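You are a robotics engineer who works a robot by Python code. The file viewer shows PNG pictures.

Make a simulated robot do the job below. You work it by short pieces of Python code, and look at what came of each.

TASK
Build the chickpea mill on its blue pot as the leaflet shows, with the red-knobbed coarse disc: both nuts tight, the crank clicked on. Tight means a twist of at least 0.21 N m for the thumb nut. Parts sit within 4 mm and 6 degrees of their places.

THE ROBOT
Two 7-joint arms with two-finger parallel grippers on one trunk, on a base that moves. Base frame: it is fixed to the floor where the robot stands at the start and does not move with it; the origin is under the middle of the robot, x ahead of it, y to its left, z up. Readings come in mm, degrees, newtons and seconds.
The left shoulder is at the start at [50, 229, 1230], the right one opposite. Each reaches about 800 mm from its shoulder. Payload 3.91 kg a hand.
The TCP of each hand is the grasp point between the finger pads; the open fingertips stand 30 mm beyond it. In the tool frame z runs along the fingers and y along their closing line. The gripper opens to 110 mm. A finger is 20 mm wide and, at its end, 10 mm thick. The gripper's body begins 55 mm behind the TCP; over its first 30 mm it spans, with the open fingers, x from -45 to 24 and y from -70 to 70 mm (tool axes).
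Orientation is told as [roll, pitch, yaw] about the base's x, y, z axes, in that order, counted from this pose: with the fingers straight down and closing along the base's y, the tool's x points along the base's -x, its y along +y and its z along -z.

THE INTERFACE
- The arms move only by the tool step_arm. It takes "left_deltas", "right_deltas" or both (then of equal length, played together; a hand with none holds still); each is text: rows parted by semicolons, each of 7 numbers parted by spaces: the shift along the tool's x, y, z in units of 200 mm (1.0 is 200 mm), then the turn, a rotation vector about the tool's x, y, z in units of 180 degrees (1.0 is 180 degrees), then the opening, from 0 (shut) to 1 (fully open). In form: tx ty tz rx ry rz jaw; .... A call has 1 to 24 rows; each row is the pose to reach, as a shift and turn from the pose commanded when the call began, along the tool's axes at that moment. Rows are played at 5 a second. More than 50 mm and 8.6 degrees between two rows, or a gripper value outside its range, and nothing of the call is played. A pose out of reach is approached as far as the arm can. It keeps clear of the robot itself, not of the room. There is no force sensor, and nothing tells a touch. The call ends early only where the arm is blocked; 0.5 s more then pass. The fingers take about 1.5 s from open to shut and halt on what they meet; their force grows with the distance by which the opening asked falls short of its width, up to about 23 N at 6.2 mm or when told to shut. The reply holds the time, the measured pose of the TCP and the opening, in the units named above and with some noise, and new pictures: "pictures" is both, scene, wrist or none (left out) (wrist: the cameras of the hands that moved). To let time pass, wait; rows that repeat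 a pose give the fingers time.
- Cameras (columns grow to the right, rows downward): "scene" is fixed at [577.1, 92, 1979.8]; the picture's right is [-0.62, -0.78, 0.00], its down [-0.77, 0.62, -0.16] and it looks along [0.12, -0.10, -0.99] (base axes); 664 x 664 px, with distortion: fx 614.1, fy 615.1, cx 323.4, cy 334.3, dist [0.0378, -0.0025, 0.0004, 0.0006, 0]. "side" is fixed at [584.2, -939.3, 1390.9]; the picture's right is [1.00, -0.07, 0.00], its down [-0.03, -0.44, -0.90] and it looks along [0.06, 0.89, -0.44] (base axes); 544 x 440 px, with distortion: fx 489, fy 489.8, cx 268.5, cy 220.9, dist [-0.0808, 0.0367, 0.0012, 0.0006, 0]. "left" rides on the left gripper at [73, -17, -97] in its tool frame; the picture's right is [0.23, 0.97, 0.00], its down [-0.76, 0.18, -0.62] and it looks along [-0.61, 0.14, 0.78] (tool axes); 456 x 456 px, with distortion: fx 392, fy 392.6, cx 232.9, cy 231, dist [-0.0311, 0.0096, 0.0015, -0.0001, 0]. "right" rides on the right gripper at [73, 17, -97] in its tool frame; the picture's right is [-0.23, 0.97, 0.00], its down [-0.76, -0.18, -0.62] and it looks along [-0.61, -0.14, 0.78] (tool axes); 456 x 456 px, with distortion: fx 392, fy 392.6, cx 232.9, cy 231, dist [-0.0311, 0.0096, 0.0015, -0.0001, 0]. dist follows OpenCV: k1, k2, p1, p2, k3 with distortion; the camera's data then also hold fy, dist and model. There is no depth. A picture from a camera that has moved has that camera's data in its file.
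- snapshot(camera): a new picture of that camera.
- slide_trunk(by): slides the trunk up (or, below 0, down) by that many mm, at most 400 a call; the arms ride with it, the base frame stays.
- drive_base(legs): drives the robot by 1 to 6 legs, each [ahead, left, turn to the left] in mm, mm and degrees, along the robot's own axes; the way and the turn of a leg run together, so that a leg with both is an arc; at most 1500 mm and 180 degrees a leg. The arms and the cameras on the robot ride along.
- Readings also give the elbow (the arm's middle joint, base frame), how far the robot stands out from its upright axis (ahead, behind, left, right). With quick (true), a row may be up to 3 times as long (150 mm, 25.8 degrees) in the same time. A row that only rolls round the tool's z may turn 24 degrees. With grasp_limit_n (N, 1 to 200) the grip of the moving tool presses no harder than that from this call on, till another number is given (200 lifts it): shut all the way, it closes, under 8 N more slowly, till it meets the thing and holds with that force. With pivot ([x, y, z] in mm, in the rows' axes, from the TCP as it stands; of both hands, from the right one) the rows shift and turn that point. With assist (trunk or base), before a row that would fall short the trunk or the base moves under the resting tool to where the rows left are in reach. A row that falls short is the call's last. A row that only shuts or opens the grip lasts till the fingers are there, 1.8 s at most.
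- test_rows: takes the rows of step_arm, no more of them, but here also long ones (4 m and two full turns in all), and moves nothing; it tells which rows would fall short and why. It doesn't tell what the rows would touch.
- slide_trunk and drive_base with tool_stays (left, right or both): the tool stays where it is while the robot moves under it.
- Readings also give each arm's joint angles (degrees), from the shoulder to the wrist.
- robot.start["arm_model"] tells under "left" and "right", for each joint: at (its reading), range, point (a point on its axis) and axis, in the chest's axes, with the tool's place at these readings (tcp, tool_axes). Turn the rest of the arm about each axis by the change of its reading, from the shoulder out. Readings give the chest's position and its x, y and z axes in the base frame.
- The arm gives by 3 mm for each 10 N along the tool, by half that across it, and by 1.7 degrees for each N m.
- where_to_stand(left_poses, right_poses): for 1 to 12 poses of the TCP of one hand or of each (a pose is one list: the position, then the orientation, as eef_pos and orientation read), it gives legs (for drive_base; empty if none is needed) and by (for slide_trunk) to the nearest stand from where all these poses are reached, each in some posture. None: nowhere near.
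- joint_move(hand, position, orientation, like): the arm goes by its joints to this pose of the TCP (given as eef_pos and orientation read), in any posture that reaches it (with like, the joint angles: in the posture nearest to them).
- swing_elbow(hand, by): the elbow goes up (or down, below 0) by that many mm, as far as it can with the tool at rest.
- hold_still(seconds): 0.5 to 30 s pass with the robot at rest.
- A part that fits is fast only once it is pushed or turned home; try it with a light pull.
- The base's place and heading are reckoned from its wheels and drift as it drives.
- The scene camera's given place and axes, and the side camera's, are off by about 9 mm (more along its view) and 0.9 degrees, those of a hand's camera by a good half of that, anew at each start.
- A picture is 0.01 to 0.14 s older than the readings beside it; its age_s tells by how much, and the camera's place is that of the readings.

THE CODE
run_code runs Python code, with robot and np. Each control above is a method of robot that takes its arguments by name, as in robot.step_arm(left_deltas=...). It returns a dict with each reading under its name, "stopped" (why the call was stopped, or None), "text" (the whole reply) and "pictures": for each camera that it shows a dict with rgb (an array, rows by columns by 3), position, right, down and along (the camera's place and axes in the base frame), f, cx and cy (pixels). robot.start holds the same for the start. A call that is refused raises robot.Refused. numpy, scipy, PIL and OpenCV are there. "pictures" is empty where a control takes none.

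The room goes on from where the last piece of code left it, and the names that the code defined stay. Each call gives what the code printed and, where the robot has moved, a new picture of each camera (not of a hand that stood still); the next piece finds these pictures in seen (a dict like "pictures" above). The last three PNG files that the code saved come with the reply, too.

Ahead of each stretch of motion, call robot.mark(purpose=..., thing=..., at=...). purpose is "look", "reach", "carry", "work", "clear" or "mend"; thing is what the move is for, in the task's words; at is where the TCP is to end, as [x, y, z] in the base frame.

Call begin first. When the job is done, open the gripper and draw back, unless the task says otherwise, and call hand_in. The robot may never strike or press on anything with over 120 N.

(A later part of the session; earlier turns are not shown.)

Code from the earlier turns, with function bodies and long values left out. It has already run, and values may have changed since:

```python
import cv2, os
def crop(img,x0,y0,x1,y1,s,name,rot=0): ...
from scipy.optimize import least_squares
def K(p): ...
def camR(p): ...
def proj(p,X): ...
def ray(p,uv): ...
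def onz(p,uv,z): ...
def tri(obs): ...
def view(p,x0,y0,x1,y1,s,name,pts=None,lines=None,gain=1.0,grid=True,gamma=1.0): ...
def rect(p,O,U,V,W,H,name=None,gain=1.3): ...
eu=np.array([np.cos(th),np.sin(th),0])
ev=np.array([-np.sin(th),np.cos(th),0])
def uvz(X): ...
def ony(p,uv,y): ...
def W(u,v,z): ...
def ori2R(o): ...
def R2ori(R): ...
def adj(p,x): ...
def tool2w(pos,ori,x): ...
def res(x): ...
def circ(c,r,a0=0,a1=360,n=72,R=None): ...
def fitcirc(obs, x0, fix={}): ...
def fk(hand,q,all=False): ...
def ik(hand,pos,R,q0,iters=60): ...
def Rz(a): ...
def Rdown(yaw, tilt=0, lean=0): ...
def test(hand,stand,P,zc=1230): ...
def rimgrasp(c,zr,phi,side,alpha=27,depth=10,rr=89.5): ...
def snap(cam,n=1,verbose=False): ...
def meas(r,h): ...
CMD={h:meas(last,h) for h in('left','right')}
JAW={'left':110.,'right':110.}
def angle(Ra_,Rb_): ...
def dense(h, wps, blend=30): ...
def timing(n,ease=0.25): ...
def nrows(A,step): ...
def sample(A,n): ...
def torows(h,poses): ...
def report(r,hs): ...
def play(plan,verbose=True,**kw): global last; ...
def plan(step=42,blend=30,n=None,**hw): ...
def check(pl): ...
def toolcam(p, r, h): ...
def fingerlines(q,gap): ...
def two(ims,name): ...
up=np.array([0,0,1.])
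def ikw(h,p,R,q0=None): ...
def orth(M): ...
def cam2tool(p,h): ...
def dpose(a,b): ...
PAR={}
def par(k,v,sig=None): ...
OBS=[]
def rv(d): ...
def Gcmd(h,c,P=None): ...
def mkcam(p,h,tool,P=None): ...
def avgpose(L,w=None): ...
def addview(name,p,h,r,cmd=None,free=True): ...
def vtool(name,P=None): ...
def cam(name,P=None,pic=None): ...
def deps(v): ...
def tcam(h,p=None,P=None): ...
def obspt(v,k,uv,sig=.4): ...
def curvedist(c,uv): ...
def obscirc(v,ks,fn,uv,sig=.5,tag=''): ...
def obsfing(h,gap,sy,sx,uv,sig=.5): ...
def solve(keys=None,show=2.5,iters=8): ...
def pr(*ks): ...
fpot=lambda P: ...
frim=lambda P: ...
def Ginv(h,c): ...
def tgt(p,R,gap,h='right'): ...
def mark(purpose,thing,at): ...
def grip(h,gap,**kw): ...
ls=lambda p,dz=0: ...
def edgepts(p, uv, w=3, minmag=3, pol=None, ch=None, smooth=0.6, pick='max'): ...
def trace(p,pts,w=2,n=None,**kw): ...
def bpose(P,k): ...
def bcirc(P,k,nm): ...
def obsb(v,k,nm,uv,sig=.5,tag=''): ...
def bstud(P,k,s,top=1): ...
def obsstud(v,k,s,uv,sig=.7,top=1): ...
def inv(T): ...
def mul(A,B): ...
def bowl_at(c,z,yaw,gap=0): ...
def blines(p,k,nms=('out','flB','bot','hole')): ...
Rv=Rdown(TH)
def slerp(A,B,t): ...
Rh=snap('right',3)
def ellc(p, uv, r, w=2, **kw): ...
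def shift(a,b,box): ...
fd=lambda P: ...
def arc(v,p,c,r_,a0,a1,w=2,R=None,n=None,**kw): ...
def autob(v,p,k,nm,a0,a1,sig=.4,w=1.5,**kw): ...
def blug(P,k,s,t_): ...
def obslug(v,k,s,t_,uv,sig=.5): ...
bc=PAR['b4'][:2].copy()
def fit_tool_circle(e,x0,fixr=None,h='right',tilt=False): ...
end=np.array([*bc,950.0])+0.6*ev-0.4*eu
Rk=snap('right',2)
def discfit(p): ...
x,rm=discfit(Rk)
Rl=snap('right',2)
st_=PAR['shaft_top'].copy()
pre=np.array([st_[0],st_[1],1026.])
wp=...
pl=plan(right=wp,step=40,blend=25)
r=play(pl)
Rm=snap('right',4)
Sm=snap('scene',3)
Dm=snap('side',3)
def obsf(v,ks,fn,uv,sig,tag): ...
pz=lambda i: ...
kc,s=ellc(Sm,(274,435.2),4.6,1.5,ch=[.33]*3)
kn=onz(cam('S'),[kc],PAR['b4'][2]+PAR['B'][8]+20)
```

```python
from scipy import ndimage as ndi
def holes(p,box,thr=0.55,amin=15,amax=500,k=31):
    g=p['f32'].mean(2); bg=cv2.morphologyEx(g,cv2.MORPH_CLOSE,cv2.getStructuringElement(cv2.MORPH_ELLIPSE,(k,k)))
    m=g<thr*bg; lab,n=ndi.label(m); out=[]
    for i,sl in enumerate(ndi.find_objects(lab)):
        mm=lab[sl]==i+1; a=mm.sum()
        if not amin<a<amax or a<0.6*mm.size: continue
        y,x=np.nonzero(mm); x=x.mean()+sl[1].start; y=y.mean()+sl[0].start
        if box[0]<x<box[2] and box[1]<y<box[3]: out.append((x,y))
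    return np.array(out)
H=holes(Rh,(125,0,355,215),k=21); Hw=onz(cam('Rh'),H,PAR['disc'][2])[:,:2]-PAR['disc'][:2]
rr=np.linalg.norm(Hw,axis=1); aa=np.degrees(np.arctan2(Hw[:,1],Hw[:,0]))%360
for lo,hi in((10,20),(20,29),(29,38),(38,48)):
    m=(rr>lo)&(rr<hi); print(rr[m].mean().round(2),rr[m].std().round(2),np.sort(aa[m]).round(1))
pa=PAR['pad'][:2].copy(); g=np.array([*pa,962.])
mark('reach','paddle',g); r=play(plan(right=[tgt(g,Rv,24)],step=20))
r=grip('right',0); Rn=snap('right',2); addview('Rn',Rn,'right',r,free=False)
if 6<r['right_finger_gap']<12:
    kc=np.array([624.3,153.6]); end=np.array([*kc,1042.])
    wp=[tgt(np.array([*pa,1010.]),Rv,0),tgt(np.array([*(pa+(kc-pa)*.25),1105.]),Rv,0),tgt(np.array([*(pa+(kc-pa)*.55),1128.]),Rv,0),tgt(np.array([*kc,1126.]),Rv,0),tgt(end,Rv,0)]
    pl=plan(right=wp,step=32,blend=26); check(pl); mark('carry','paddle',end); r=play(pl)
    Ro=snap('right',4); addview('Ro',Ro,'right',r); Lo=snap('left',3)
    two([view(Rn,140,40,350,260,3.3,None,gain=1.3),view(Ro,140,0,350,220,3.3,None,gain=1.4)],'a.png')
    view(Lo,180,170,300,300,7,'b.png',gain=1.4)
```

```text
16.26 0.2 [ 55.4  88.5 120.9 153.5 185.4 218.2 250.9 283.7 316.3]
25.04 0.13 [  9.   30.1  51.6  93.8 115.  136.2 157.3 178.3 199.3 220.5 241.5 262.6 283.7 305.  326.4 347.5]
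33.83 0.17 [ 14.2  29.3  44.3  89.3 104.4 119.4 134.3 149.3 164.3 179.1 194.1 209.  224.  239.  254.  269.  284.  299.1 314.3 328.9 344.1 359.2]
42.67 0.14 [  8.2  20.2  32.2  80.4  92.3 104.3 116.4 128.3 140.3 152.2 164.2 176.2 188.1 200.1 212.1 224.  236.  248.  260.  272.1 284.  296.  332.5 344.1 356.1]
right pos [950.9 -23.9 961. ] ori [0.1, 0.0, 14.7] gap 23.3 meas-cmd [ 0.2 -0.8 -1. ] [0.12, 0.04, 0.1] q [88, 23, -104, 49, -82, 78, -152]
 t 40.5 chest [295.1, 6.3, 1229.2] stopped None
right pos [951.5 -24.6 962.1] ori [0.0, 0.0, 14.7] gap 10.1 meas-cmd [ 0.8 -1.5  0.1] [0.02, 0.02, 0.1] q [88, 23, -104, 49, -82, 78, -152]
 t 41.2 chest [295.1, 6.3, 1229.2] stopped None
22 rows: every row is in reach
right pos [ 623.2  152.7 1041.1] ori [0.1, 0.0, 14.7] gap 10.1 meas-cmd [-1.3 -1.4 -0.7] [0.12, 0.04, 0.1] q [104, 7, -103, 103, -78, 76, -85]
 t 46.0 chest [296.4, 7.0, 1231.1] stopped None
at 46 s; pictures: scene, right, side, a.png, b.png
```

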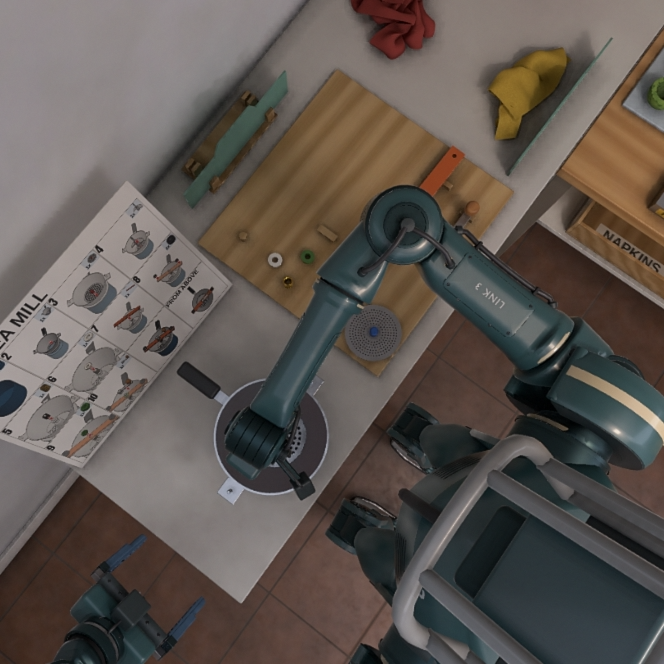

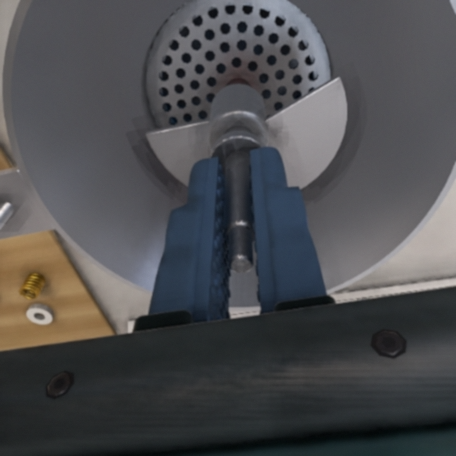

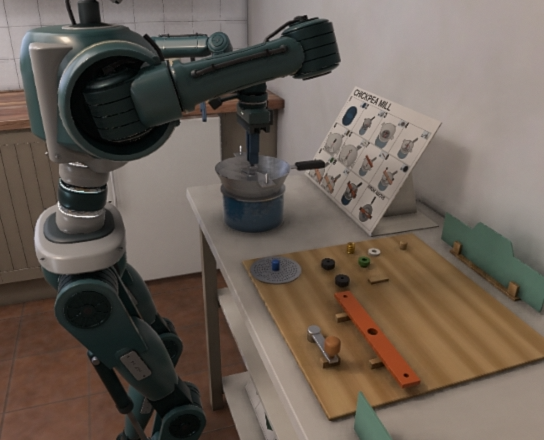

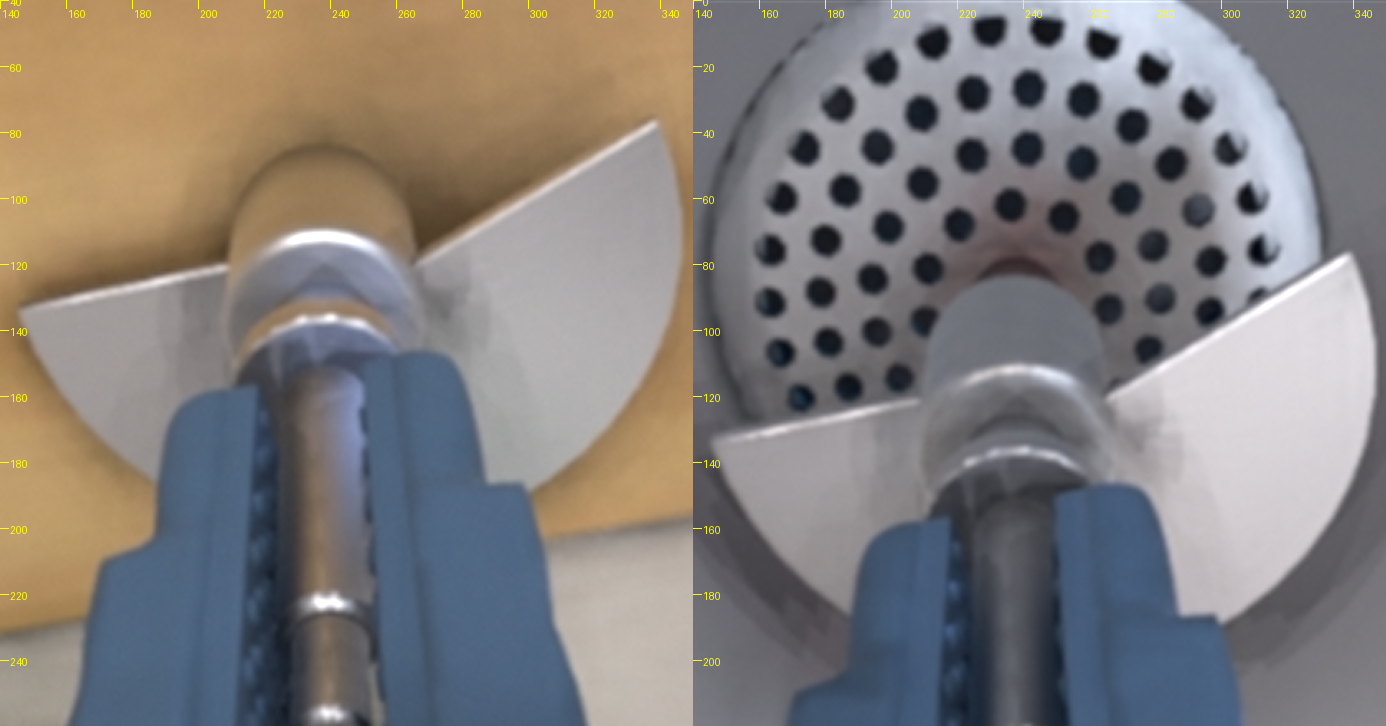

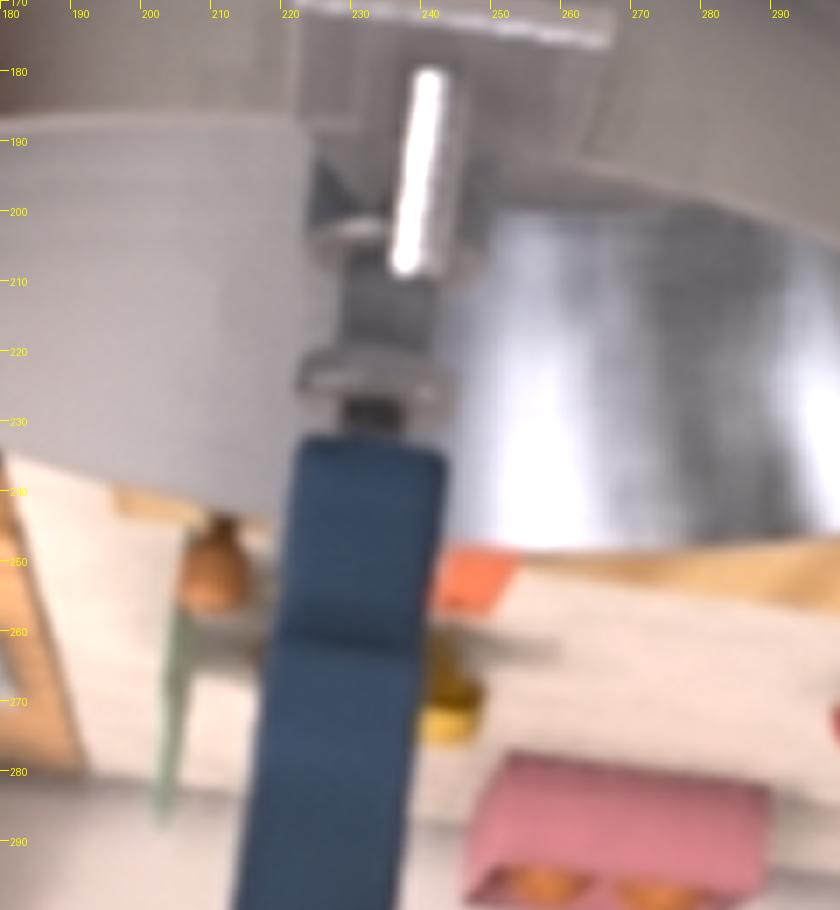

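```python
HP=np.array([[r_*np.cos(np.radians(a0+360/n*k)),r_*np.sin(np.radians(a0+360/n*k)),0] for r_,n,a0 in((16.26,11,55.2),(25.04,17,9.0),(33.83,24,14.2),(42.67,30,8.15)) for k in range(n)])
def obsholes(v,k,H,sig=.4,inner=False):
    M=HP[:52] if inner else HP
    f0=lambda P:proj(cam(v,P),P[k][:3]+M@Rz(P[k][3]).T)
    d=np.linalg.norm(H[:,None]-f0(PAR)[None],axis=2); j=d.argmin(1); ok=d.min(1)<6; Hh=H[ok]; j=j[ok]; s=sig*np.sqrt(max(1,len(j)/8))
    OBS.append((v+':holes',deps(v)+[k],lambda P:((f0(P)[j]-Hh)/s).ravel())); return Hh
par('d1',[624.3,153.6,916.7,0])
Ho=holes(Ro,(150,0,330,125),k=17,thr=.6); Hs=holes(Sm,(245,405,305,465),k=7,amin=3,amax=20,thr=.6)
print(len(obsholes('Ro','d1',Ho,inner=True)),len(obsholes('S','d1',Hs,.3,inner=True)))
OBS.append(('d1z',['d1','b4','B'],lambda P:np.array([(P['d1'][2]-P['b4'][2]-P['B'][8]-3.2)/.4])))
c=cam('Ro')
EO=[autob('Ro',Ro,'b4','in',-10,35,.6,w=3),autob('Ro',Ro,'b4','in',-50,-15,.6,w=3),autob('Ro',Ro,'b4','out',120,165,.6,w=3)]
for k,uv,rr in(('washer',(39.5,316),(5,4)),):
    cc,s=ellc(Ro,uv,rr,2.5); print(k,cc,s,proj(c,PAR[k])); obspt('Ro',k,cc,.6)
solve(show=3); pr('d1','b4','vRo','heright')
Tt=inv(vtool('Ro')); print('disc centre in tool',mul(Tt,(PAR['d1'][:3],np.eye(3)))[0].round(2).tolist(),'pose-cmd',dpose(vtool('Ro'),Gcmd('right',CMD['right'])))
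eh=trace(Ro,[(211,104),(216,93.5),(226,85.5),(237,83.2),(248,85.5),(258,94),(262,102)],2)
q=tcam('right')
def fitxy(e,z,r_,x0=(.1,.1),free_r=False):
    f=lambda x:curvedist(proj(q,circ([x[0],x[1],z],x[2] if free_r else r_,n=721)),e)
    n=3 if free_r else 2
    s=least_squares(f,[*x0,r_][:n],loss='soft_l1',f_scale=.5,jac=lambda x:np.array([(f(x+d)-f(x-d))/.02 for d in np.eye(n)*.01]).T); return s.x.round(2),round(float(np.sqrt(np.mean(s.fun**2))),2)
np.set_printoptions(precision=2)
print('hub',fitxy(eh,95.3,13.5),fitxy(eh,95.3,13.5,free_r=True))
view(Ro,0,0,456,345,3,'a.png',gain=1.4,pts=np.vstack([*EO,eh,Ho]))
view(Ro,195,60,285,290,5,'b.png',gain=1.6,lines=[proj(q,circ([0,0,z],r_)) for z,r_ in((95.3,13.5),(41.4,11),(-2.7,4.9),(-17,3.4))])
```

```text
34 81
washer [ 38.9 315.9] (6.3, 10.9) [[ 39.4 314.7]]
cost 485.5 its 8
  big S:b0:out [-0.7 -0.   0.3  0.3 -0.6 -3.2]
  big S:holes 5.4
d1 [624.51, 153.9, 915.75, -0.05] +- [0.31, 0.23, 0.58, 0.17]
b4 [624.75, 153.57, 998.43, 0.0, 0.03, -75.45] +- [0.26, 0.2, 0.41, 0.07, 0.07, 0.12]
vRo [-0.54, 0.18, -0.03, 0.01, 0.02, -0.03] +- [0.26, 0.24, 0.29, 0.06, 0.06, 0.06]
heright [0.02, -2.93, -0.99, 0.03, 0.44, -0.62] +- [0.26, 0.16, 0.46, 0.05, 0.06, 0.06]
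disc centre in tool [-0.61, 0.15, 125.74] pose-cmd ([-0.19, -0.07, -0.43], [0.06, 0.06, 0.06])
hub (array([ 0.3 , -0.19]), 0.16) (array([ 0.13, -0.2 , 13.64]), 0.14)
at 46 s; pictures: a.png, b.png
```

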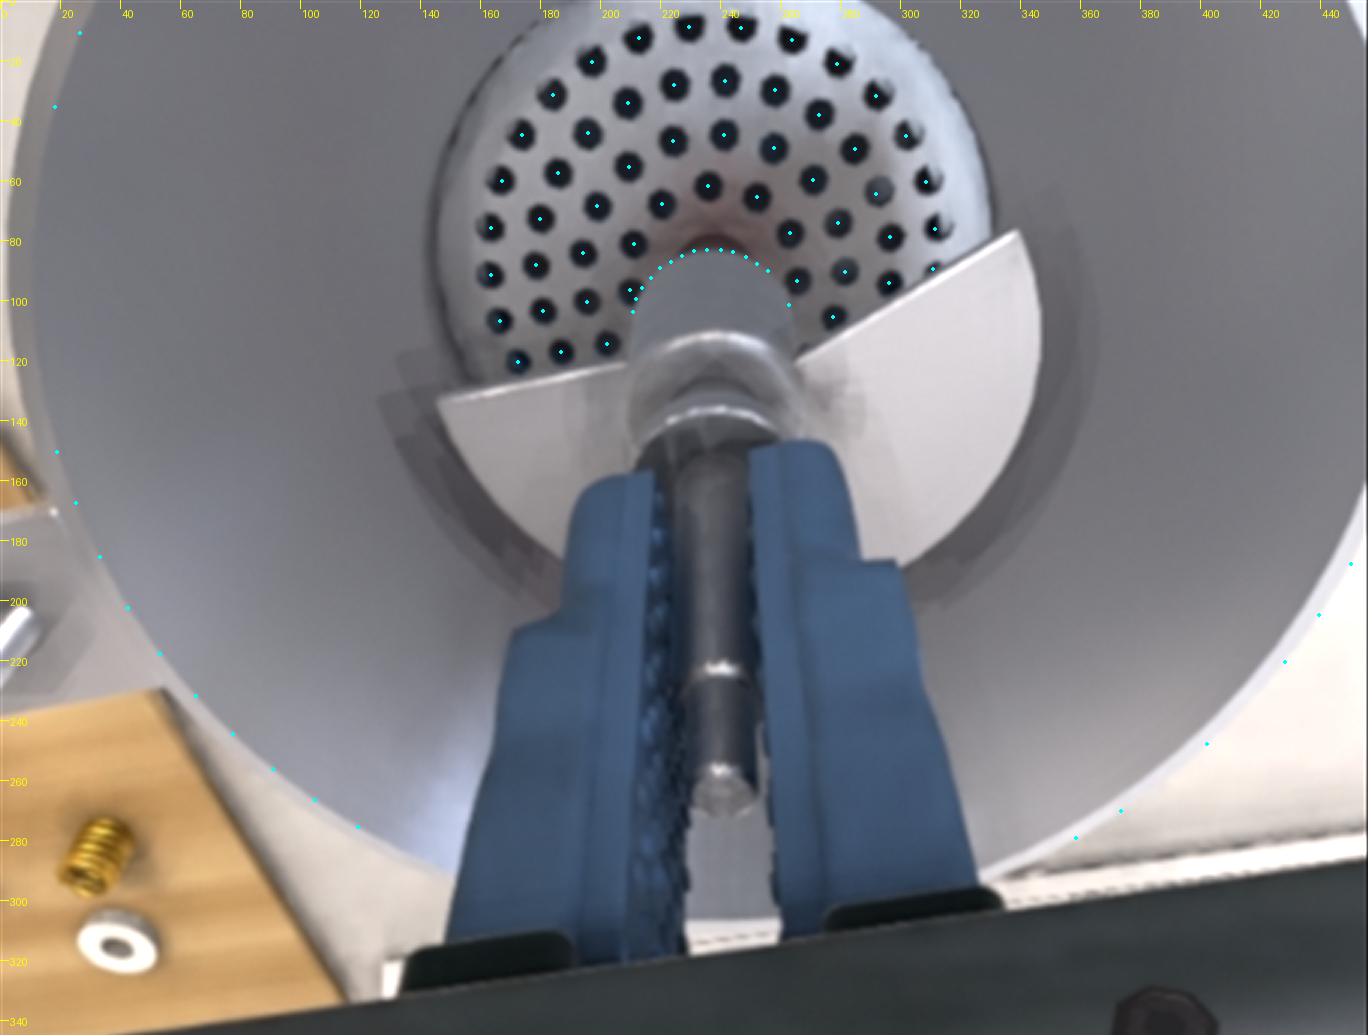

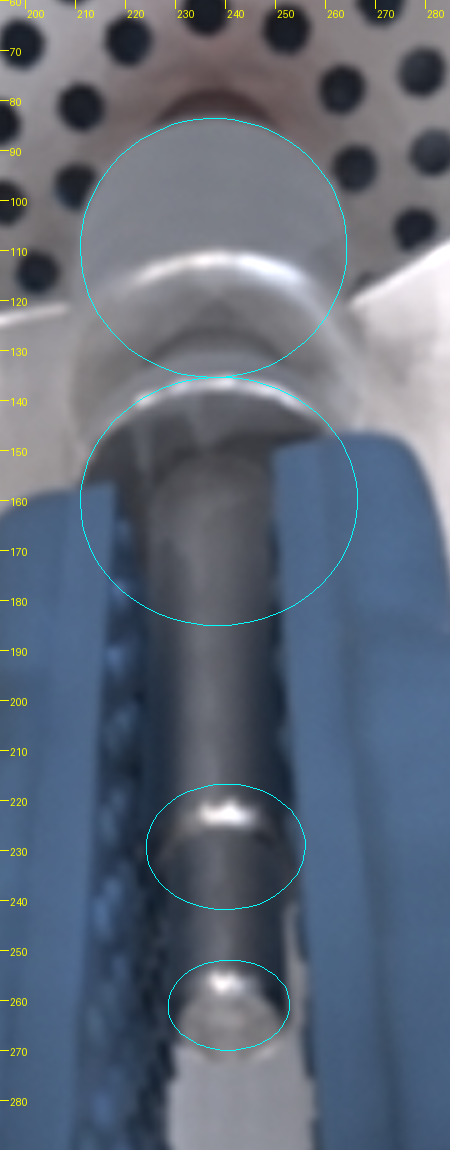

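```python
OBS[:]=[o for o in OBS if o[0]!='S:holes']
d=np.linalg.norm(Hs[:,None]-proj(cam('S'),PAR['d1'][:3]+HP[:52]@Rz(PAR['d1'][3]).T)[None],axis=2).min(1)
obsholes('S','d1',Hs[d<1.5],.3,inner=True); solve(show=3.3); pr('d1','b4','vRo')
dt=mul(inv(vtool('Ro')),(PAR['d1'][:3],np.eye(3)))[0]; print(dt)
def rel(d,gap=None,h='right',dR=None): return (CMD[h][0]+CMD[h][1]@np.array(d,float),CMD[h][1] if dR is None else CMD[h][1]@dR,JAW[h] if gap is None else gap)
cx,cy=dt[0]-0.2,dt[1]+0.2; dz=dt[2]-95.3+0.3
wp=[rel((cx,cy,6)),rel((cx,cy,dz))]; mark('carry','paddle',wp[-1][0])
r=play(plan(right=wp,step=7,blend=3))
Rp=snap('right',3); addview('Rp',Rp,'right',r,free=False); Lp=snap('left',3)
print('paddle shift in hand',shift(Ro,Rp,(225,215,255,275)))
view(Rp,110,0,380,290,4,'a.png',gain=1.5,pts=proj(cam('Rp'),PAR['d1'][:3]+HP))
```

```text
cost 215.7 its 8
d1 [624.44, 153.96, 915.62, -0.03] +- [0.3, 0.28, 0.57, 0.17]
b4 [624.71, 153.59, 998.44, 0.02, 0.04, -75.44] +- [0.26, 0.26, 0.4, 0.07, 0.07, 0.12]
vRo [-0.61, 0.22, 0.0, 0.01, 0.02, -0.03] +- [0.27, 0.27, 0.28, 0.06, 0.06, 0.06]
[ -0.62   0.16 125.9 ]
right pos [ 625.6  153.5 1012.1] ori [0.0, 0.0, 14.7] gap 10.1 meas-cmd [ 0.35 -1.11  1.16] [0.02, 0.02, 0.1] q [101, 7, -106, 103, -82, 73, -84]
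 t 47.5 chest [296.4, 7.0, 1231.1] stopped None
paddle shift in hand ([0.0, 0.05000000074505806], 0.983)
at 48 s; pictures: scene, right, side, a.png
```

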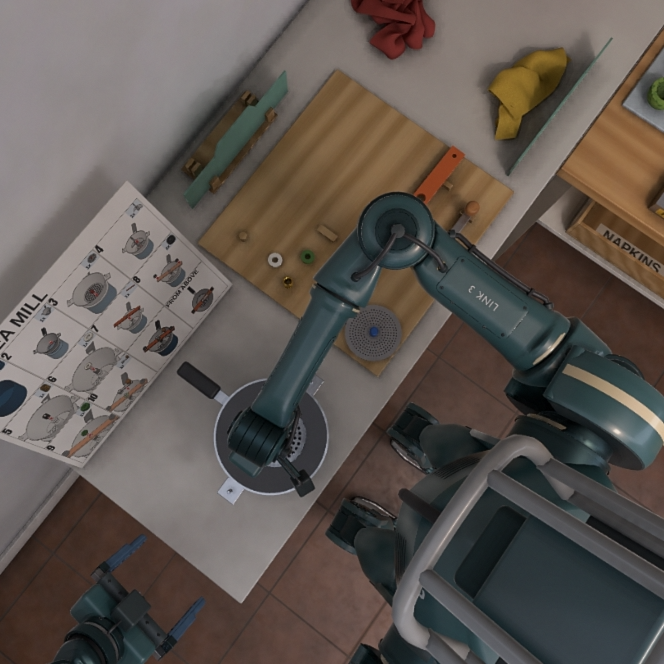

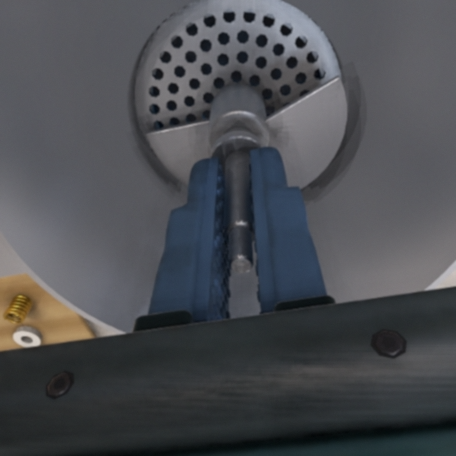

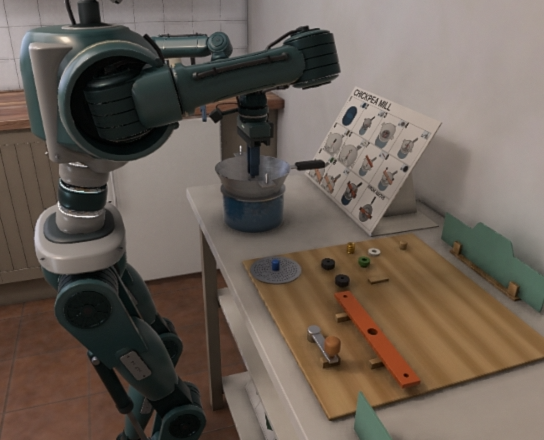

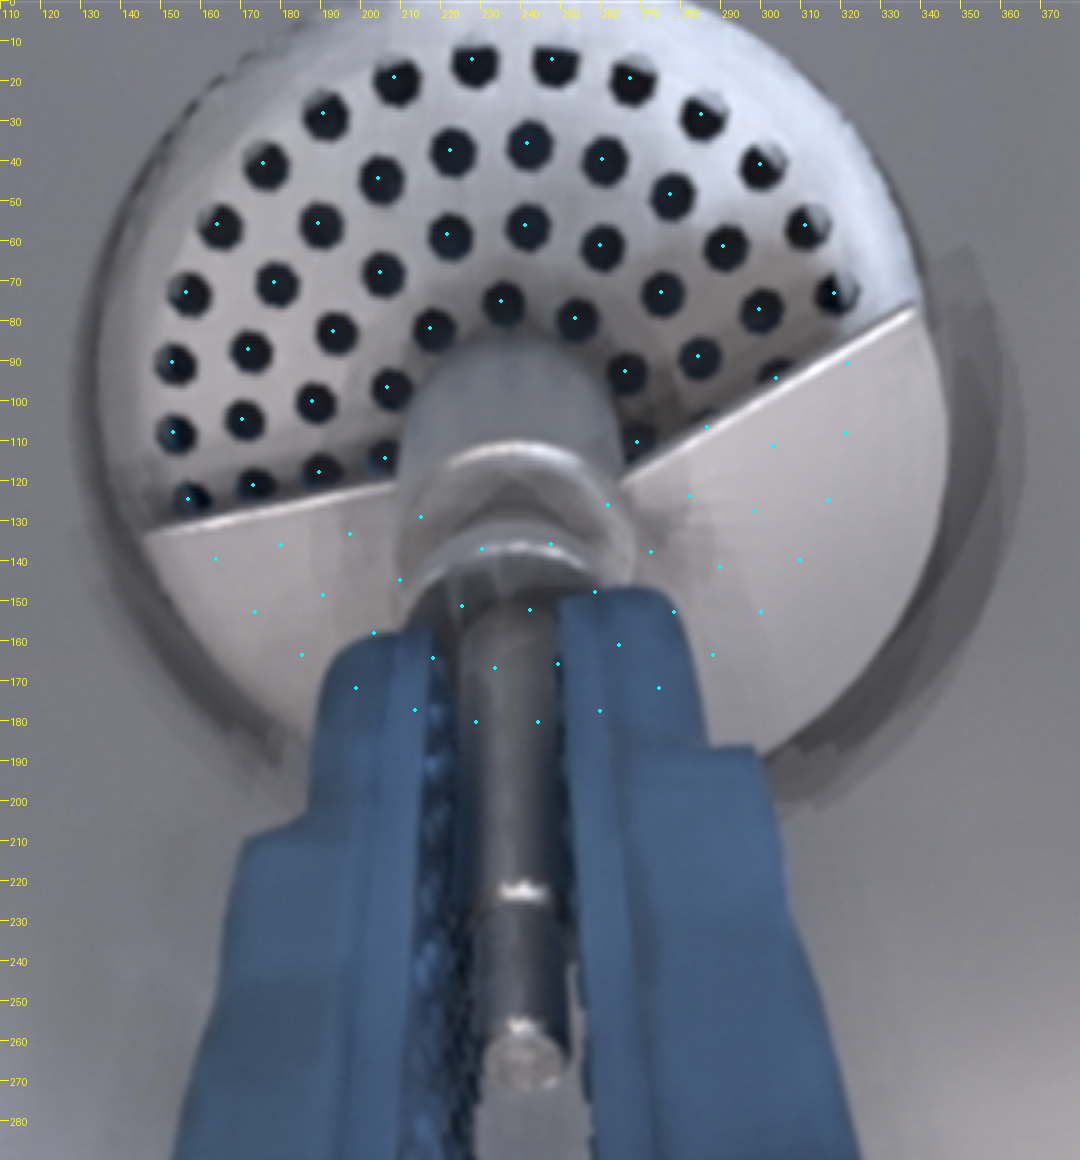

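```python
mark('clear','paddle',CMD['right'][0]); r=grip('right',24); Rq=snap('right',3); addview('Rq',Rq,'right',r)
print('paddle shift on release: blade',shift(Rp,Rq,(290,65,350,130)),'tip',shift(Rp,Rq,(232,215,250,275)),'holes',shift(Rp,Rq,(170,20,300,80)))
obsholes('Rq','d1',holes(Rq,(150,0,330,100),k=19,thr=.6),inner=True)
sp=PAR['spring'].copy(); print(sp); pre=np.array([sp[0],sp[1],938.]); p0=np.array([*kc,0])
wp=[tgt(np.array([*kc,1085.]),Rv,28),tgt(np.array([*(kc+(pre[:2]-kc)*.45),1075.]),Rv,32),tgt(np.array([*(kc+(pre[:2]-kc)*.92),1000.]),Rv,34),tgt(pre,Rv,34)]
pl=plan(right=wp,step=38,blend=16); check(pl); mark('reach','spring',pre); r=play(pl)
Rr=snap('right',4); addview('Rr',Rr,'right',r); Sr=snap('scene',4); Lr=snap('left',4)
view(Rr,60,70,360,260,4.5,'a.png',gain=1.3,pts=proj(cam('Rr'),[PAR[k] for k in('spring','washer','green')]))
tip=np.array([*PAR['d1'][:2],PAR['d1'][2]+112.3])
two([view(Sr,240,400,310,470,10,None,gain=1.2,pts=proj(cam('S'),tip)),view(Lr,200,185,270,270,9,None,gain=1.4,pts=proj(cam('Lb'),[tip,tip-14.3*up]))],'b.png')
view(Rq,190,100,290,290,6,'c.png',gain=1.6)
```

```text
right pos [ 625.6  153.7 1012.1] ori [0.1, 0.0, 14.7] gap 23.8 meas-cmd [ 0.35 -0.91  1.16] [0.12, 0.04, 0.1] q [101, 7, -106, 103, -82, 73, -84]
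 t 48.1 chest [296.3, 6.9, 1231.1] stopped None
paddle shift on release: blade ([-0.9300000071525574, -1.5099999904632568], 0.98) tip ([1.5499999523162842, -5.400000095367432], 0.865) holes ([-0.3100000023841858, -0.009999999776482582], 0.996)
[828.91 -33.77 887.5 ]
14 rows: every row is in reach
right pos [829.4 -33.6 937.5] ori [0.2, 0.1, 14.8] gap 33.5 meas-cmd [ 0.25 -0.27 -0.53] [0.18, 0.16, 0.22] q [91, 38, -111, 90, -89, 70, -126]
 t 51.3 chest [296.4, 7.8, 1230.7] stopped None
at 51 s; pictures: scene, right, side, a.png, b.png, c.png
```

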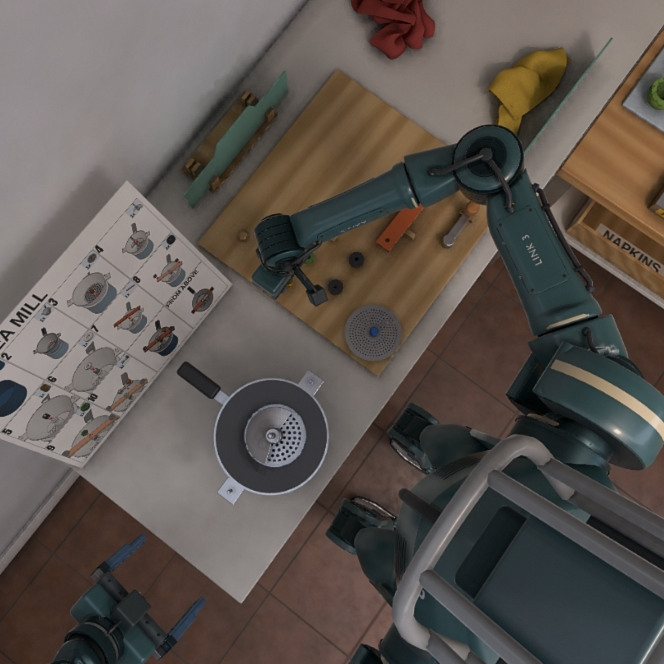

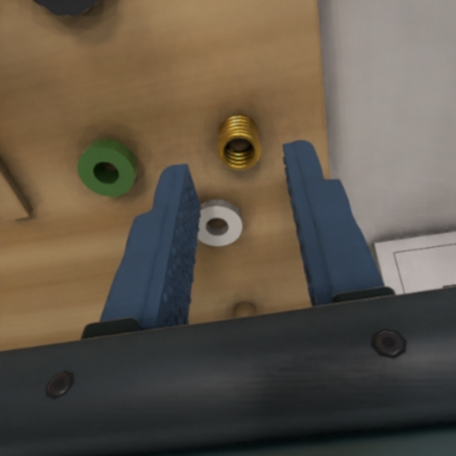

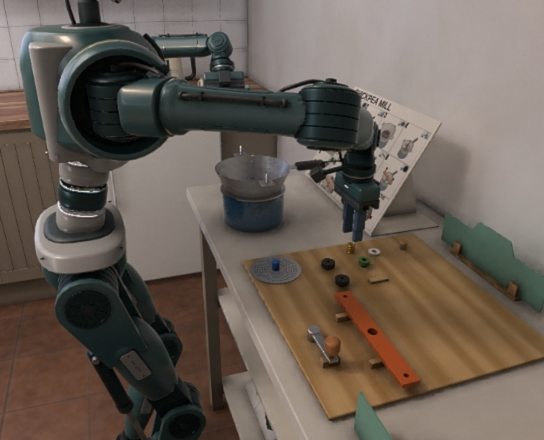

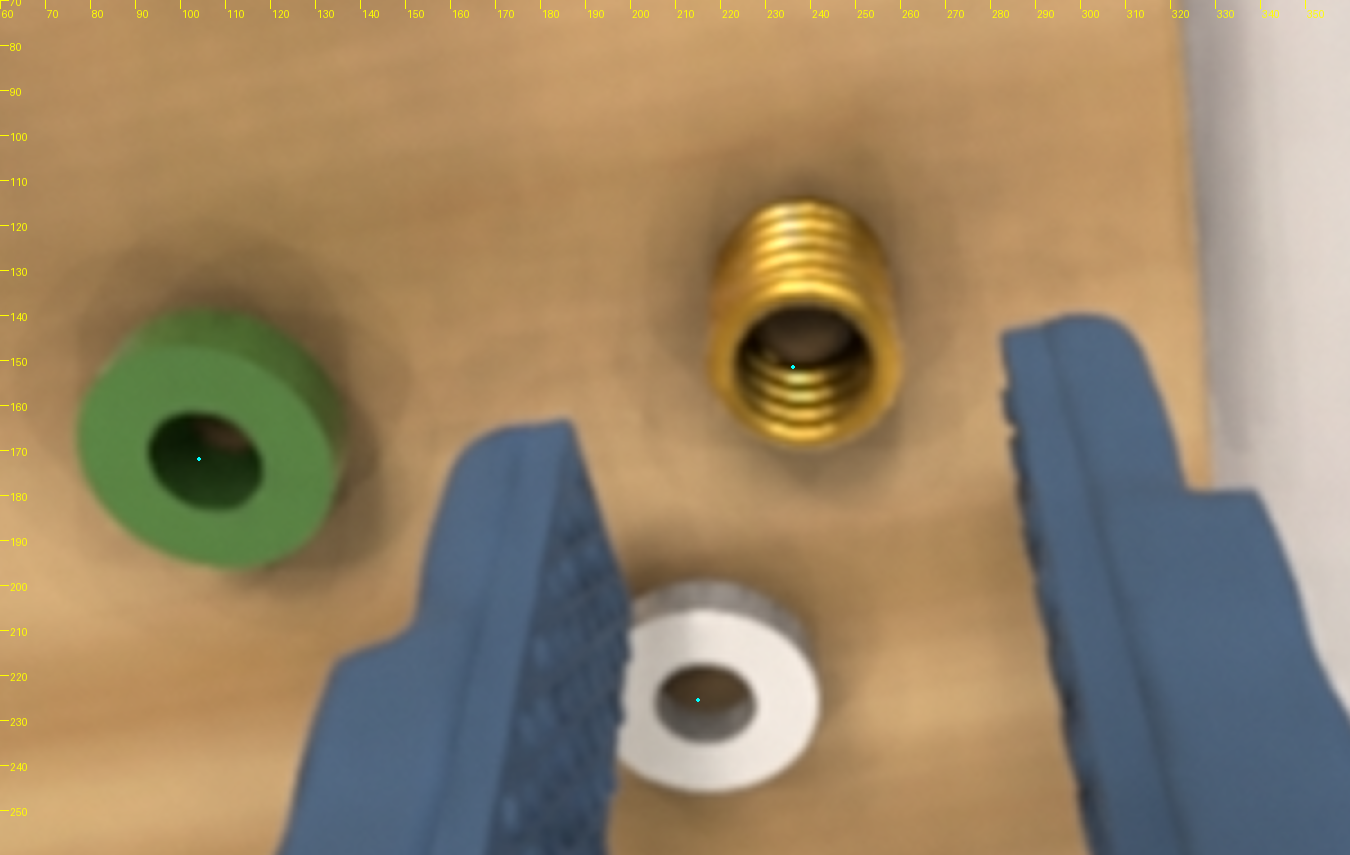

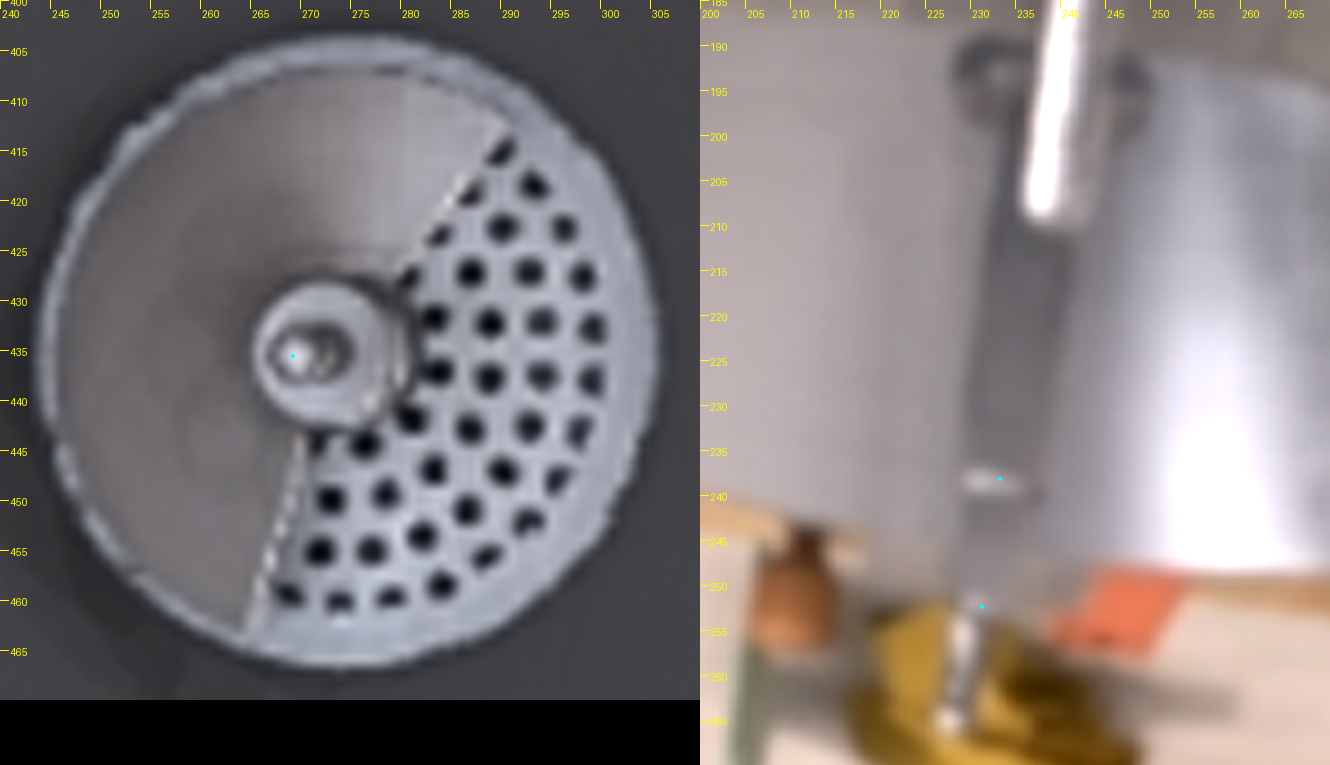

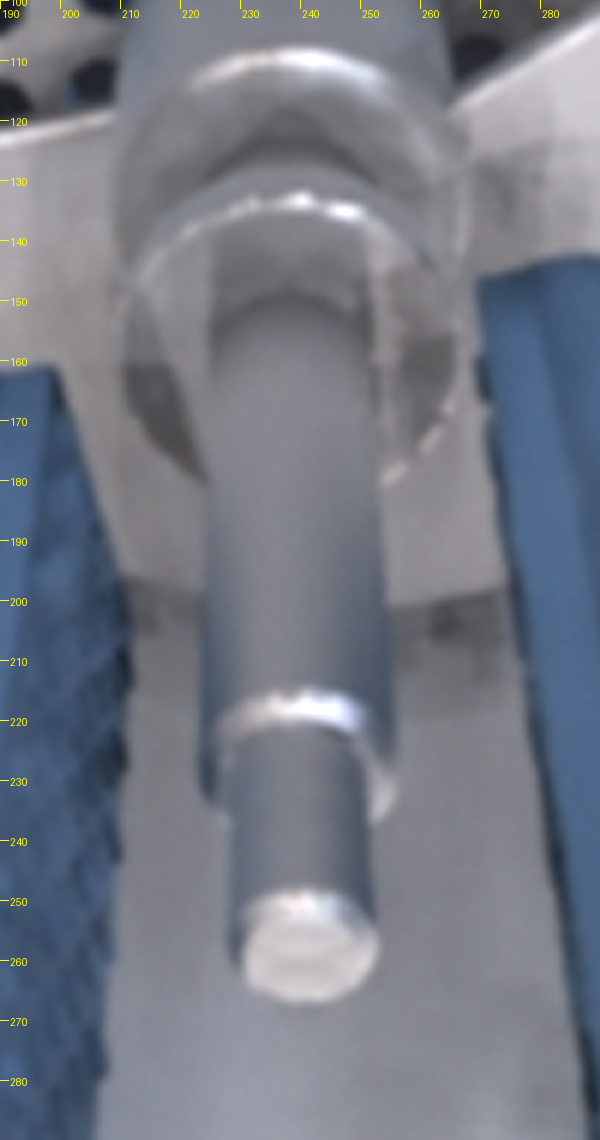

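```python
par('tip',tip)
obspt('Rq','tip',np.array((241.6,259.8)),.6); obspt('S','tip',np.array((269.3,435.5)),.4)
OBS.append(('Lb:sh',deps('Lb')+['tip'],lambda P:(proj(cam('Lb',P),P['tip']-14.5*up)[0]-(233.6,239.0))/.6))
OBS.append(('tipaxis',['tip','d1'],lambda P:(P['tip'][:2]-P['d1'][:2])/.6))
def ring(v,p,k,uv,rr,rk,r0,w=2.5,sig=.4,a0=0,a1=360,**kw):
    a=np.radians(np.linspace(a0,a1,33)); e=edgepts(p,np.c_[uv[0]+rr[0]*np.cos(a),uv[1]+rr[1]*np.sin(a)],w,**kw)
    par(rk,[r0]); obscirc(v,[k,rk],lambda P:(P[k][:3],P[rk][0]),e,sig,rk); return e
E=[ring('Rr',Rr,'washer',(216.8,226.3),(11.2,8.8),'rwi',5.5),ring('Rr',Rr,'washer',(217,225.8),(25,20.2),'rwo',13,a0=-125,a1=125),
   ring('Rr',Rr,'green',(105.7,172.3),(12.5,11),'rgi',5.5),ring('Rr',Rr,'green',(105.5,171.5),(28.5,24.5),'rgo',13,a0=10,a1=190,w=3.5),
   ring('Rr',Rr,'spring',(238.8,152),(21.5,18.5),'rso',9.5,a0=-10,a1=190,sig=.6),ring('Rr',Rr,'spring',(238.5,151.5),(15.5,13.8),'rsi',7,a0=170,a1=370,sig=.6)]
eb=trace(Rr,[(203,202.3),(217,198.8),(231,202.5)],2); obscirc('Rr',['washer','rwo','board_NR'],lambda P:([*P['washer'][:2],P['board_NR'][2]],P['rwo'][0]),eb,.6,'bot')
solve(show=3.3); pr('tip','d1','washer','green','spring','rwi','rwo','rgi','rgo','rso','rsi','board_NR','vRr','vRq'); print(dpose(vtool('Rr'),Gcmd('right',CMD['right'])))
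view(Rr,60,90,290,260,5,'a.png',gain=1.3,pts=np.vstack(E+[eb]))
```

```text
cost 242.8 its 8
tip [624.59, 154.14, 1028.96] +- [0.4, 0.29, 0.57]
d1 [624.46, 154.09, 915.55, -0.03] +- [0.28, 0.24, 0.53, 0.14]
washer [879.17, -42.24, 873.4] +- [0.38, 0.28, 0.56]
green [843.4, -91.92, 883.15] +- [0.36, 0.29, 0.62]
spring [829.04, -33.3, 887.03] +- [0.34, 0.27, 0.88]
rwi [5.8] +- [0.09]
rwo [13.15] +- [0.1]
rgi [5.53] +- [0.07]
rgo [12.55] +- [0.1]
rso [8.84] +- [0.14]
rsi [6.43] +- [0.13]
board_NR [700.95, -478.33, 867.51] +- [0.98, 1.18, 0.6]
vRr [-0.08, -0.54, -0.12, -0.07, -0.01, -0.08] +- [0.26, 0.25, 0.29, 0.07, 0.07, 0.07]
vRq [-0.23, -0.22, -0.12, -0.04, -0.02, -0.01] +- [0.25, 0.24, 0.35, 0.07, 0.07, 0.07]
([-0.33, 0.16, -0.21], [0.09, 0.05, 0.12])
at 51 s; pictures: a.png
```

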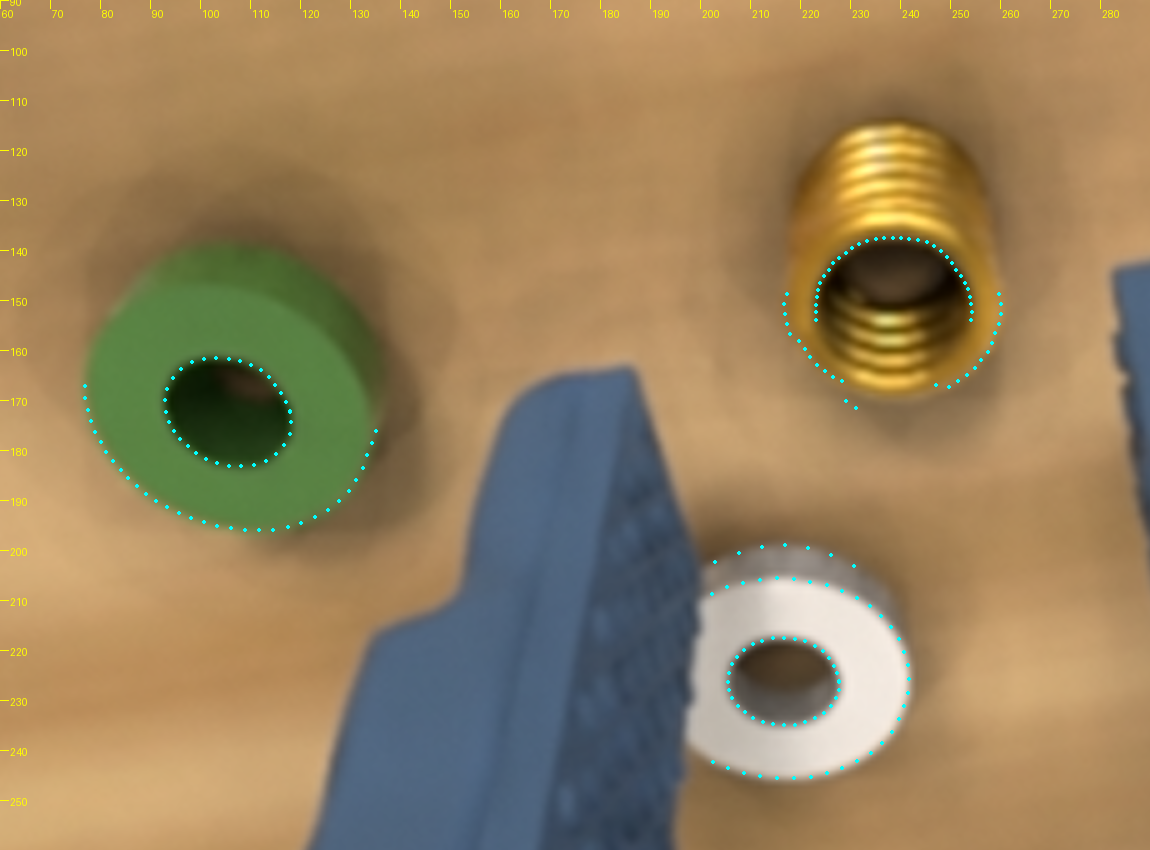

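```python
sp=PAR['spring'][:2].copy(); g=np.array([*sp,902.])
mark('reach','spring',g); r=play(plan(right=[tgt(g,Rv,28)],step=14))
r=grip('right',0,grasp_limit_n=14); Rs=snap('right',2)
def carry(a,za,b,zb,top,Ra_=Rv,Rb_=Rv,gap=0,lift=45):
    a=np.array(a[:2]);b=np.array(b[:2]); P=lambda f,z,t:tgt(np.array([*(a+(b-a)*f),z]),slerp(Ra_,Rb_,t),gap)
    return [P(0,za+lift,0),P(.25,za+(top-za)*.78,.3),P(.58,top,.7),P(1,top,1),P(1,zb,1)]
if 14<r['right_finger_gap']<20:
    kc=PAR['tip'][:2].copy(); wp=carry(sp,902,kc,1078,1092)
    pl=plan(right=wp,step=36,blend=20); check(pl); mark('carry','spring',wp[-1][0]); r=play(pl)
    Rt_=snap('right',4); addview('Rt',Rt_,'right',r); Lt_=snap('left',3)
    q=tcam('right'); ll=[proj(q,circ([0,0,z],r_)) for z,r_ in((34.7,8.85),(15,8.85))]
    two([view(Rs,190,110,290,230,6.5,None,gain=1.3,lines=ll),view(Rt_,190,110,290,230,6.5,None,gain=1.4,lines=ll+[proj(cam('Rt'),circ(PAR['tip'],3.5))])],'a.png')
    view(Lt_,200,215,260,320,9,'b.png',gain=1.4)
```

```text
right pos [829.5 -33.7 903.5] ori [0.1, 0.0, 14.3] gap 27.8 meas-cmd [ 0.25 -0.69  1.5 ] [0.14, 0.05, -0.27] q [89, 36, -114, 88, -90, 66, -126]
 t 52.5 chest [296.5, 6.2, 1228.5] stopped None
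right pos [829.6 -33.7 903.6] ori [0.1, 0.0, 14.3] gap 18.1 meas-cmd [ 0.35 -0.69  1.6 ] [0.14, 0.05, -0.27] q [89, 36, -114, 88, -90, 66, -126]
 t 53.5 chest [296.5, 6.2, 1228.5] stopped None
14 rows: every row is in reach
right pos [ 623.9  155.8 1078. ] ori [0.1, 0.0, 14.3] gap 18.1 meas-cmd [-0.92  1.12  0.25] [0.14, 0.05, -0.27] q [108, 8, -101, 103, -74, 79, -86]
 t 56.7 chest [295.8, 6.7, 1230.4] stopped None
at 57 s; pictures: scene, right, side, a.png, b.png
```

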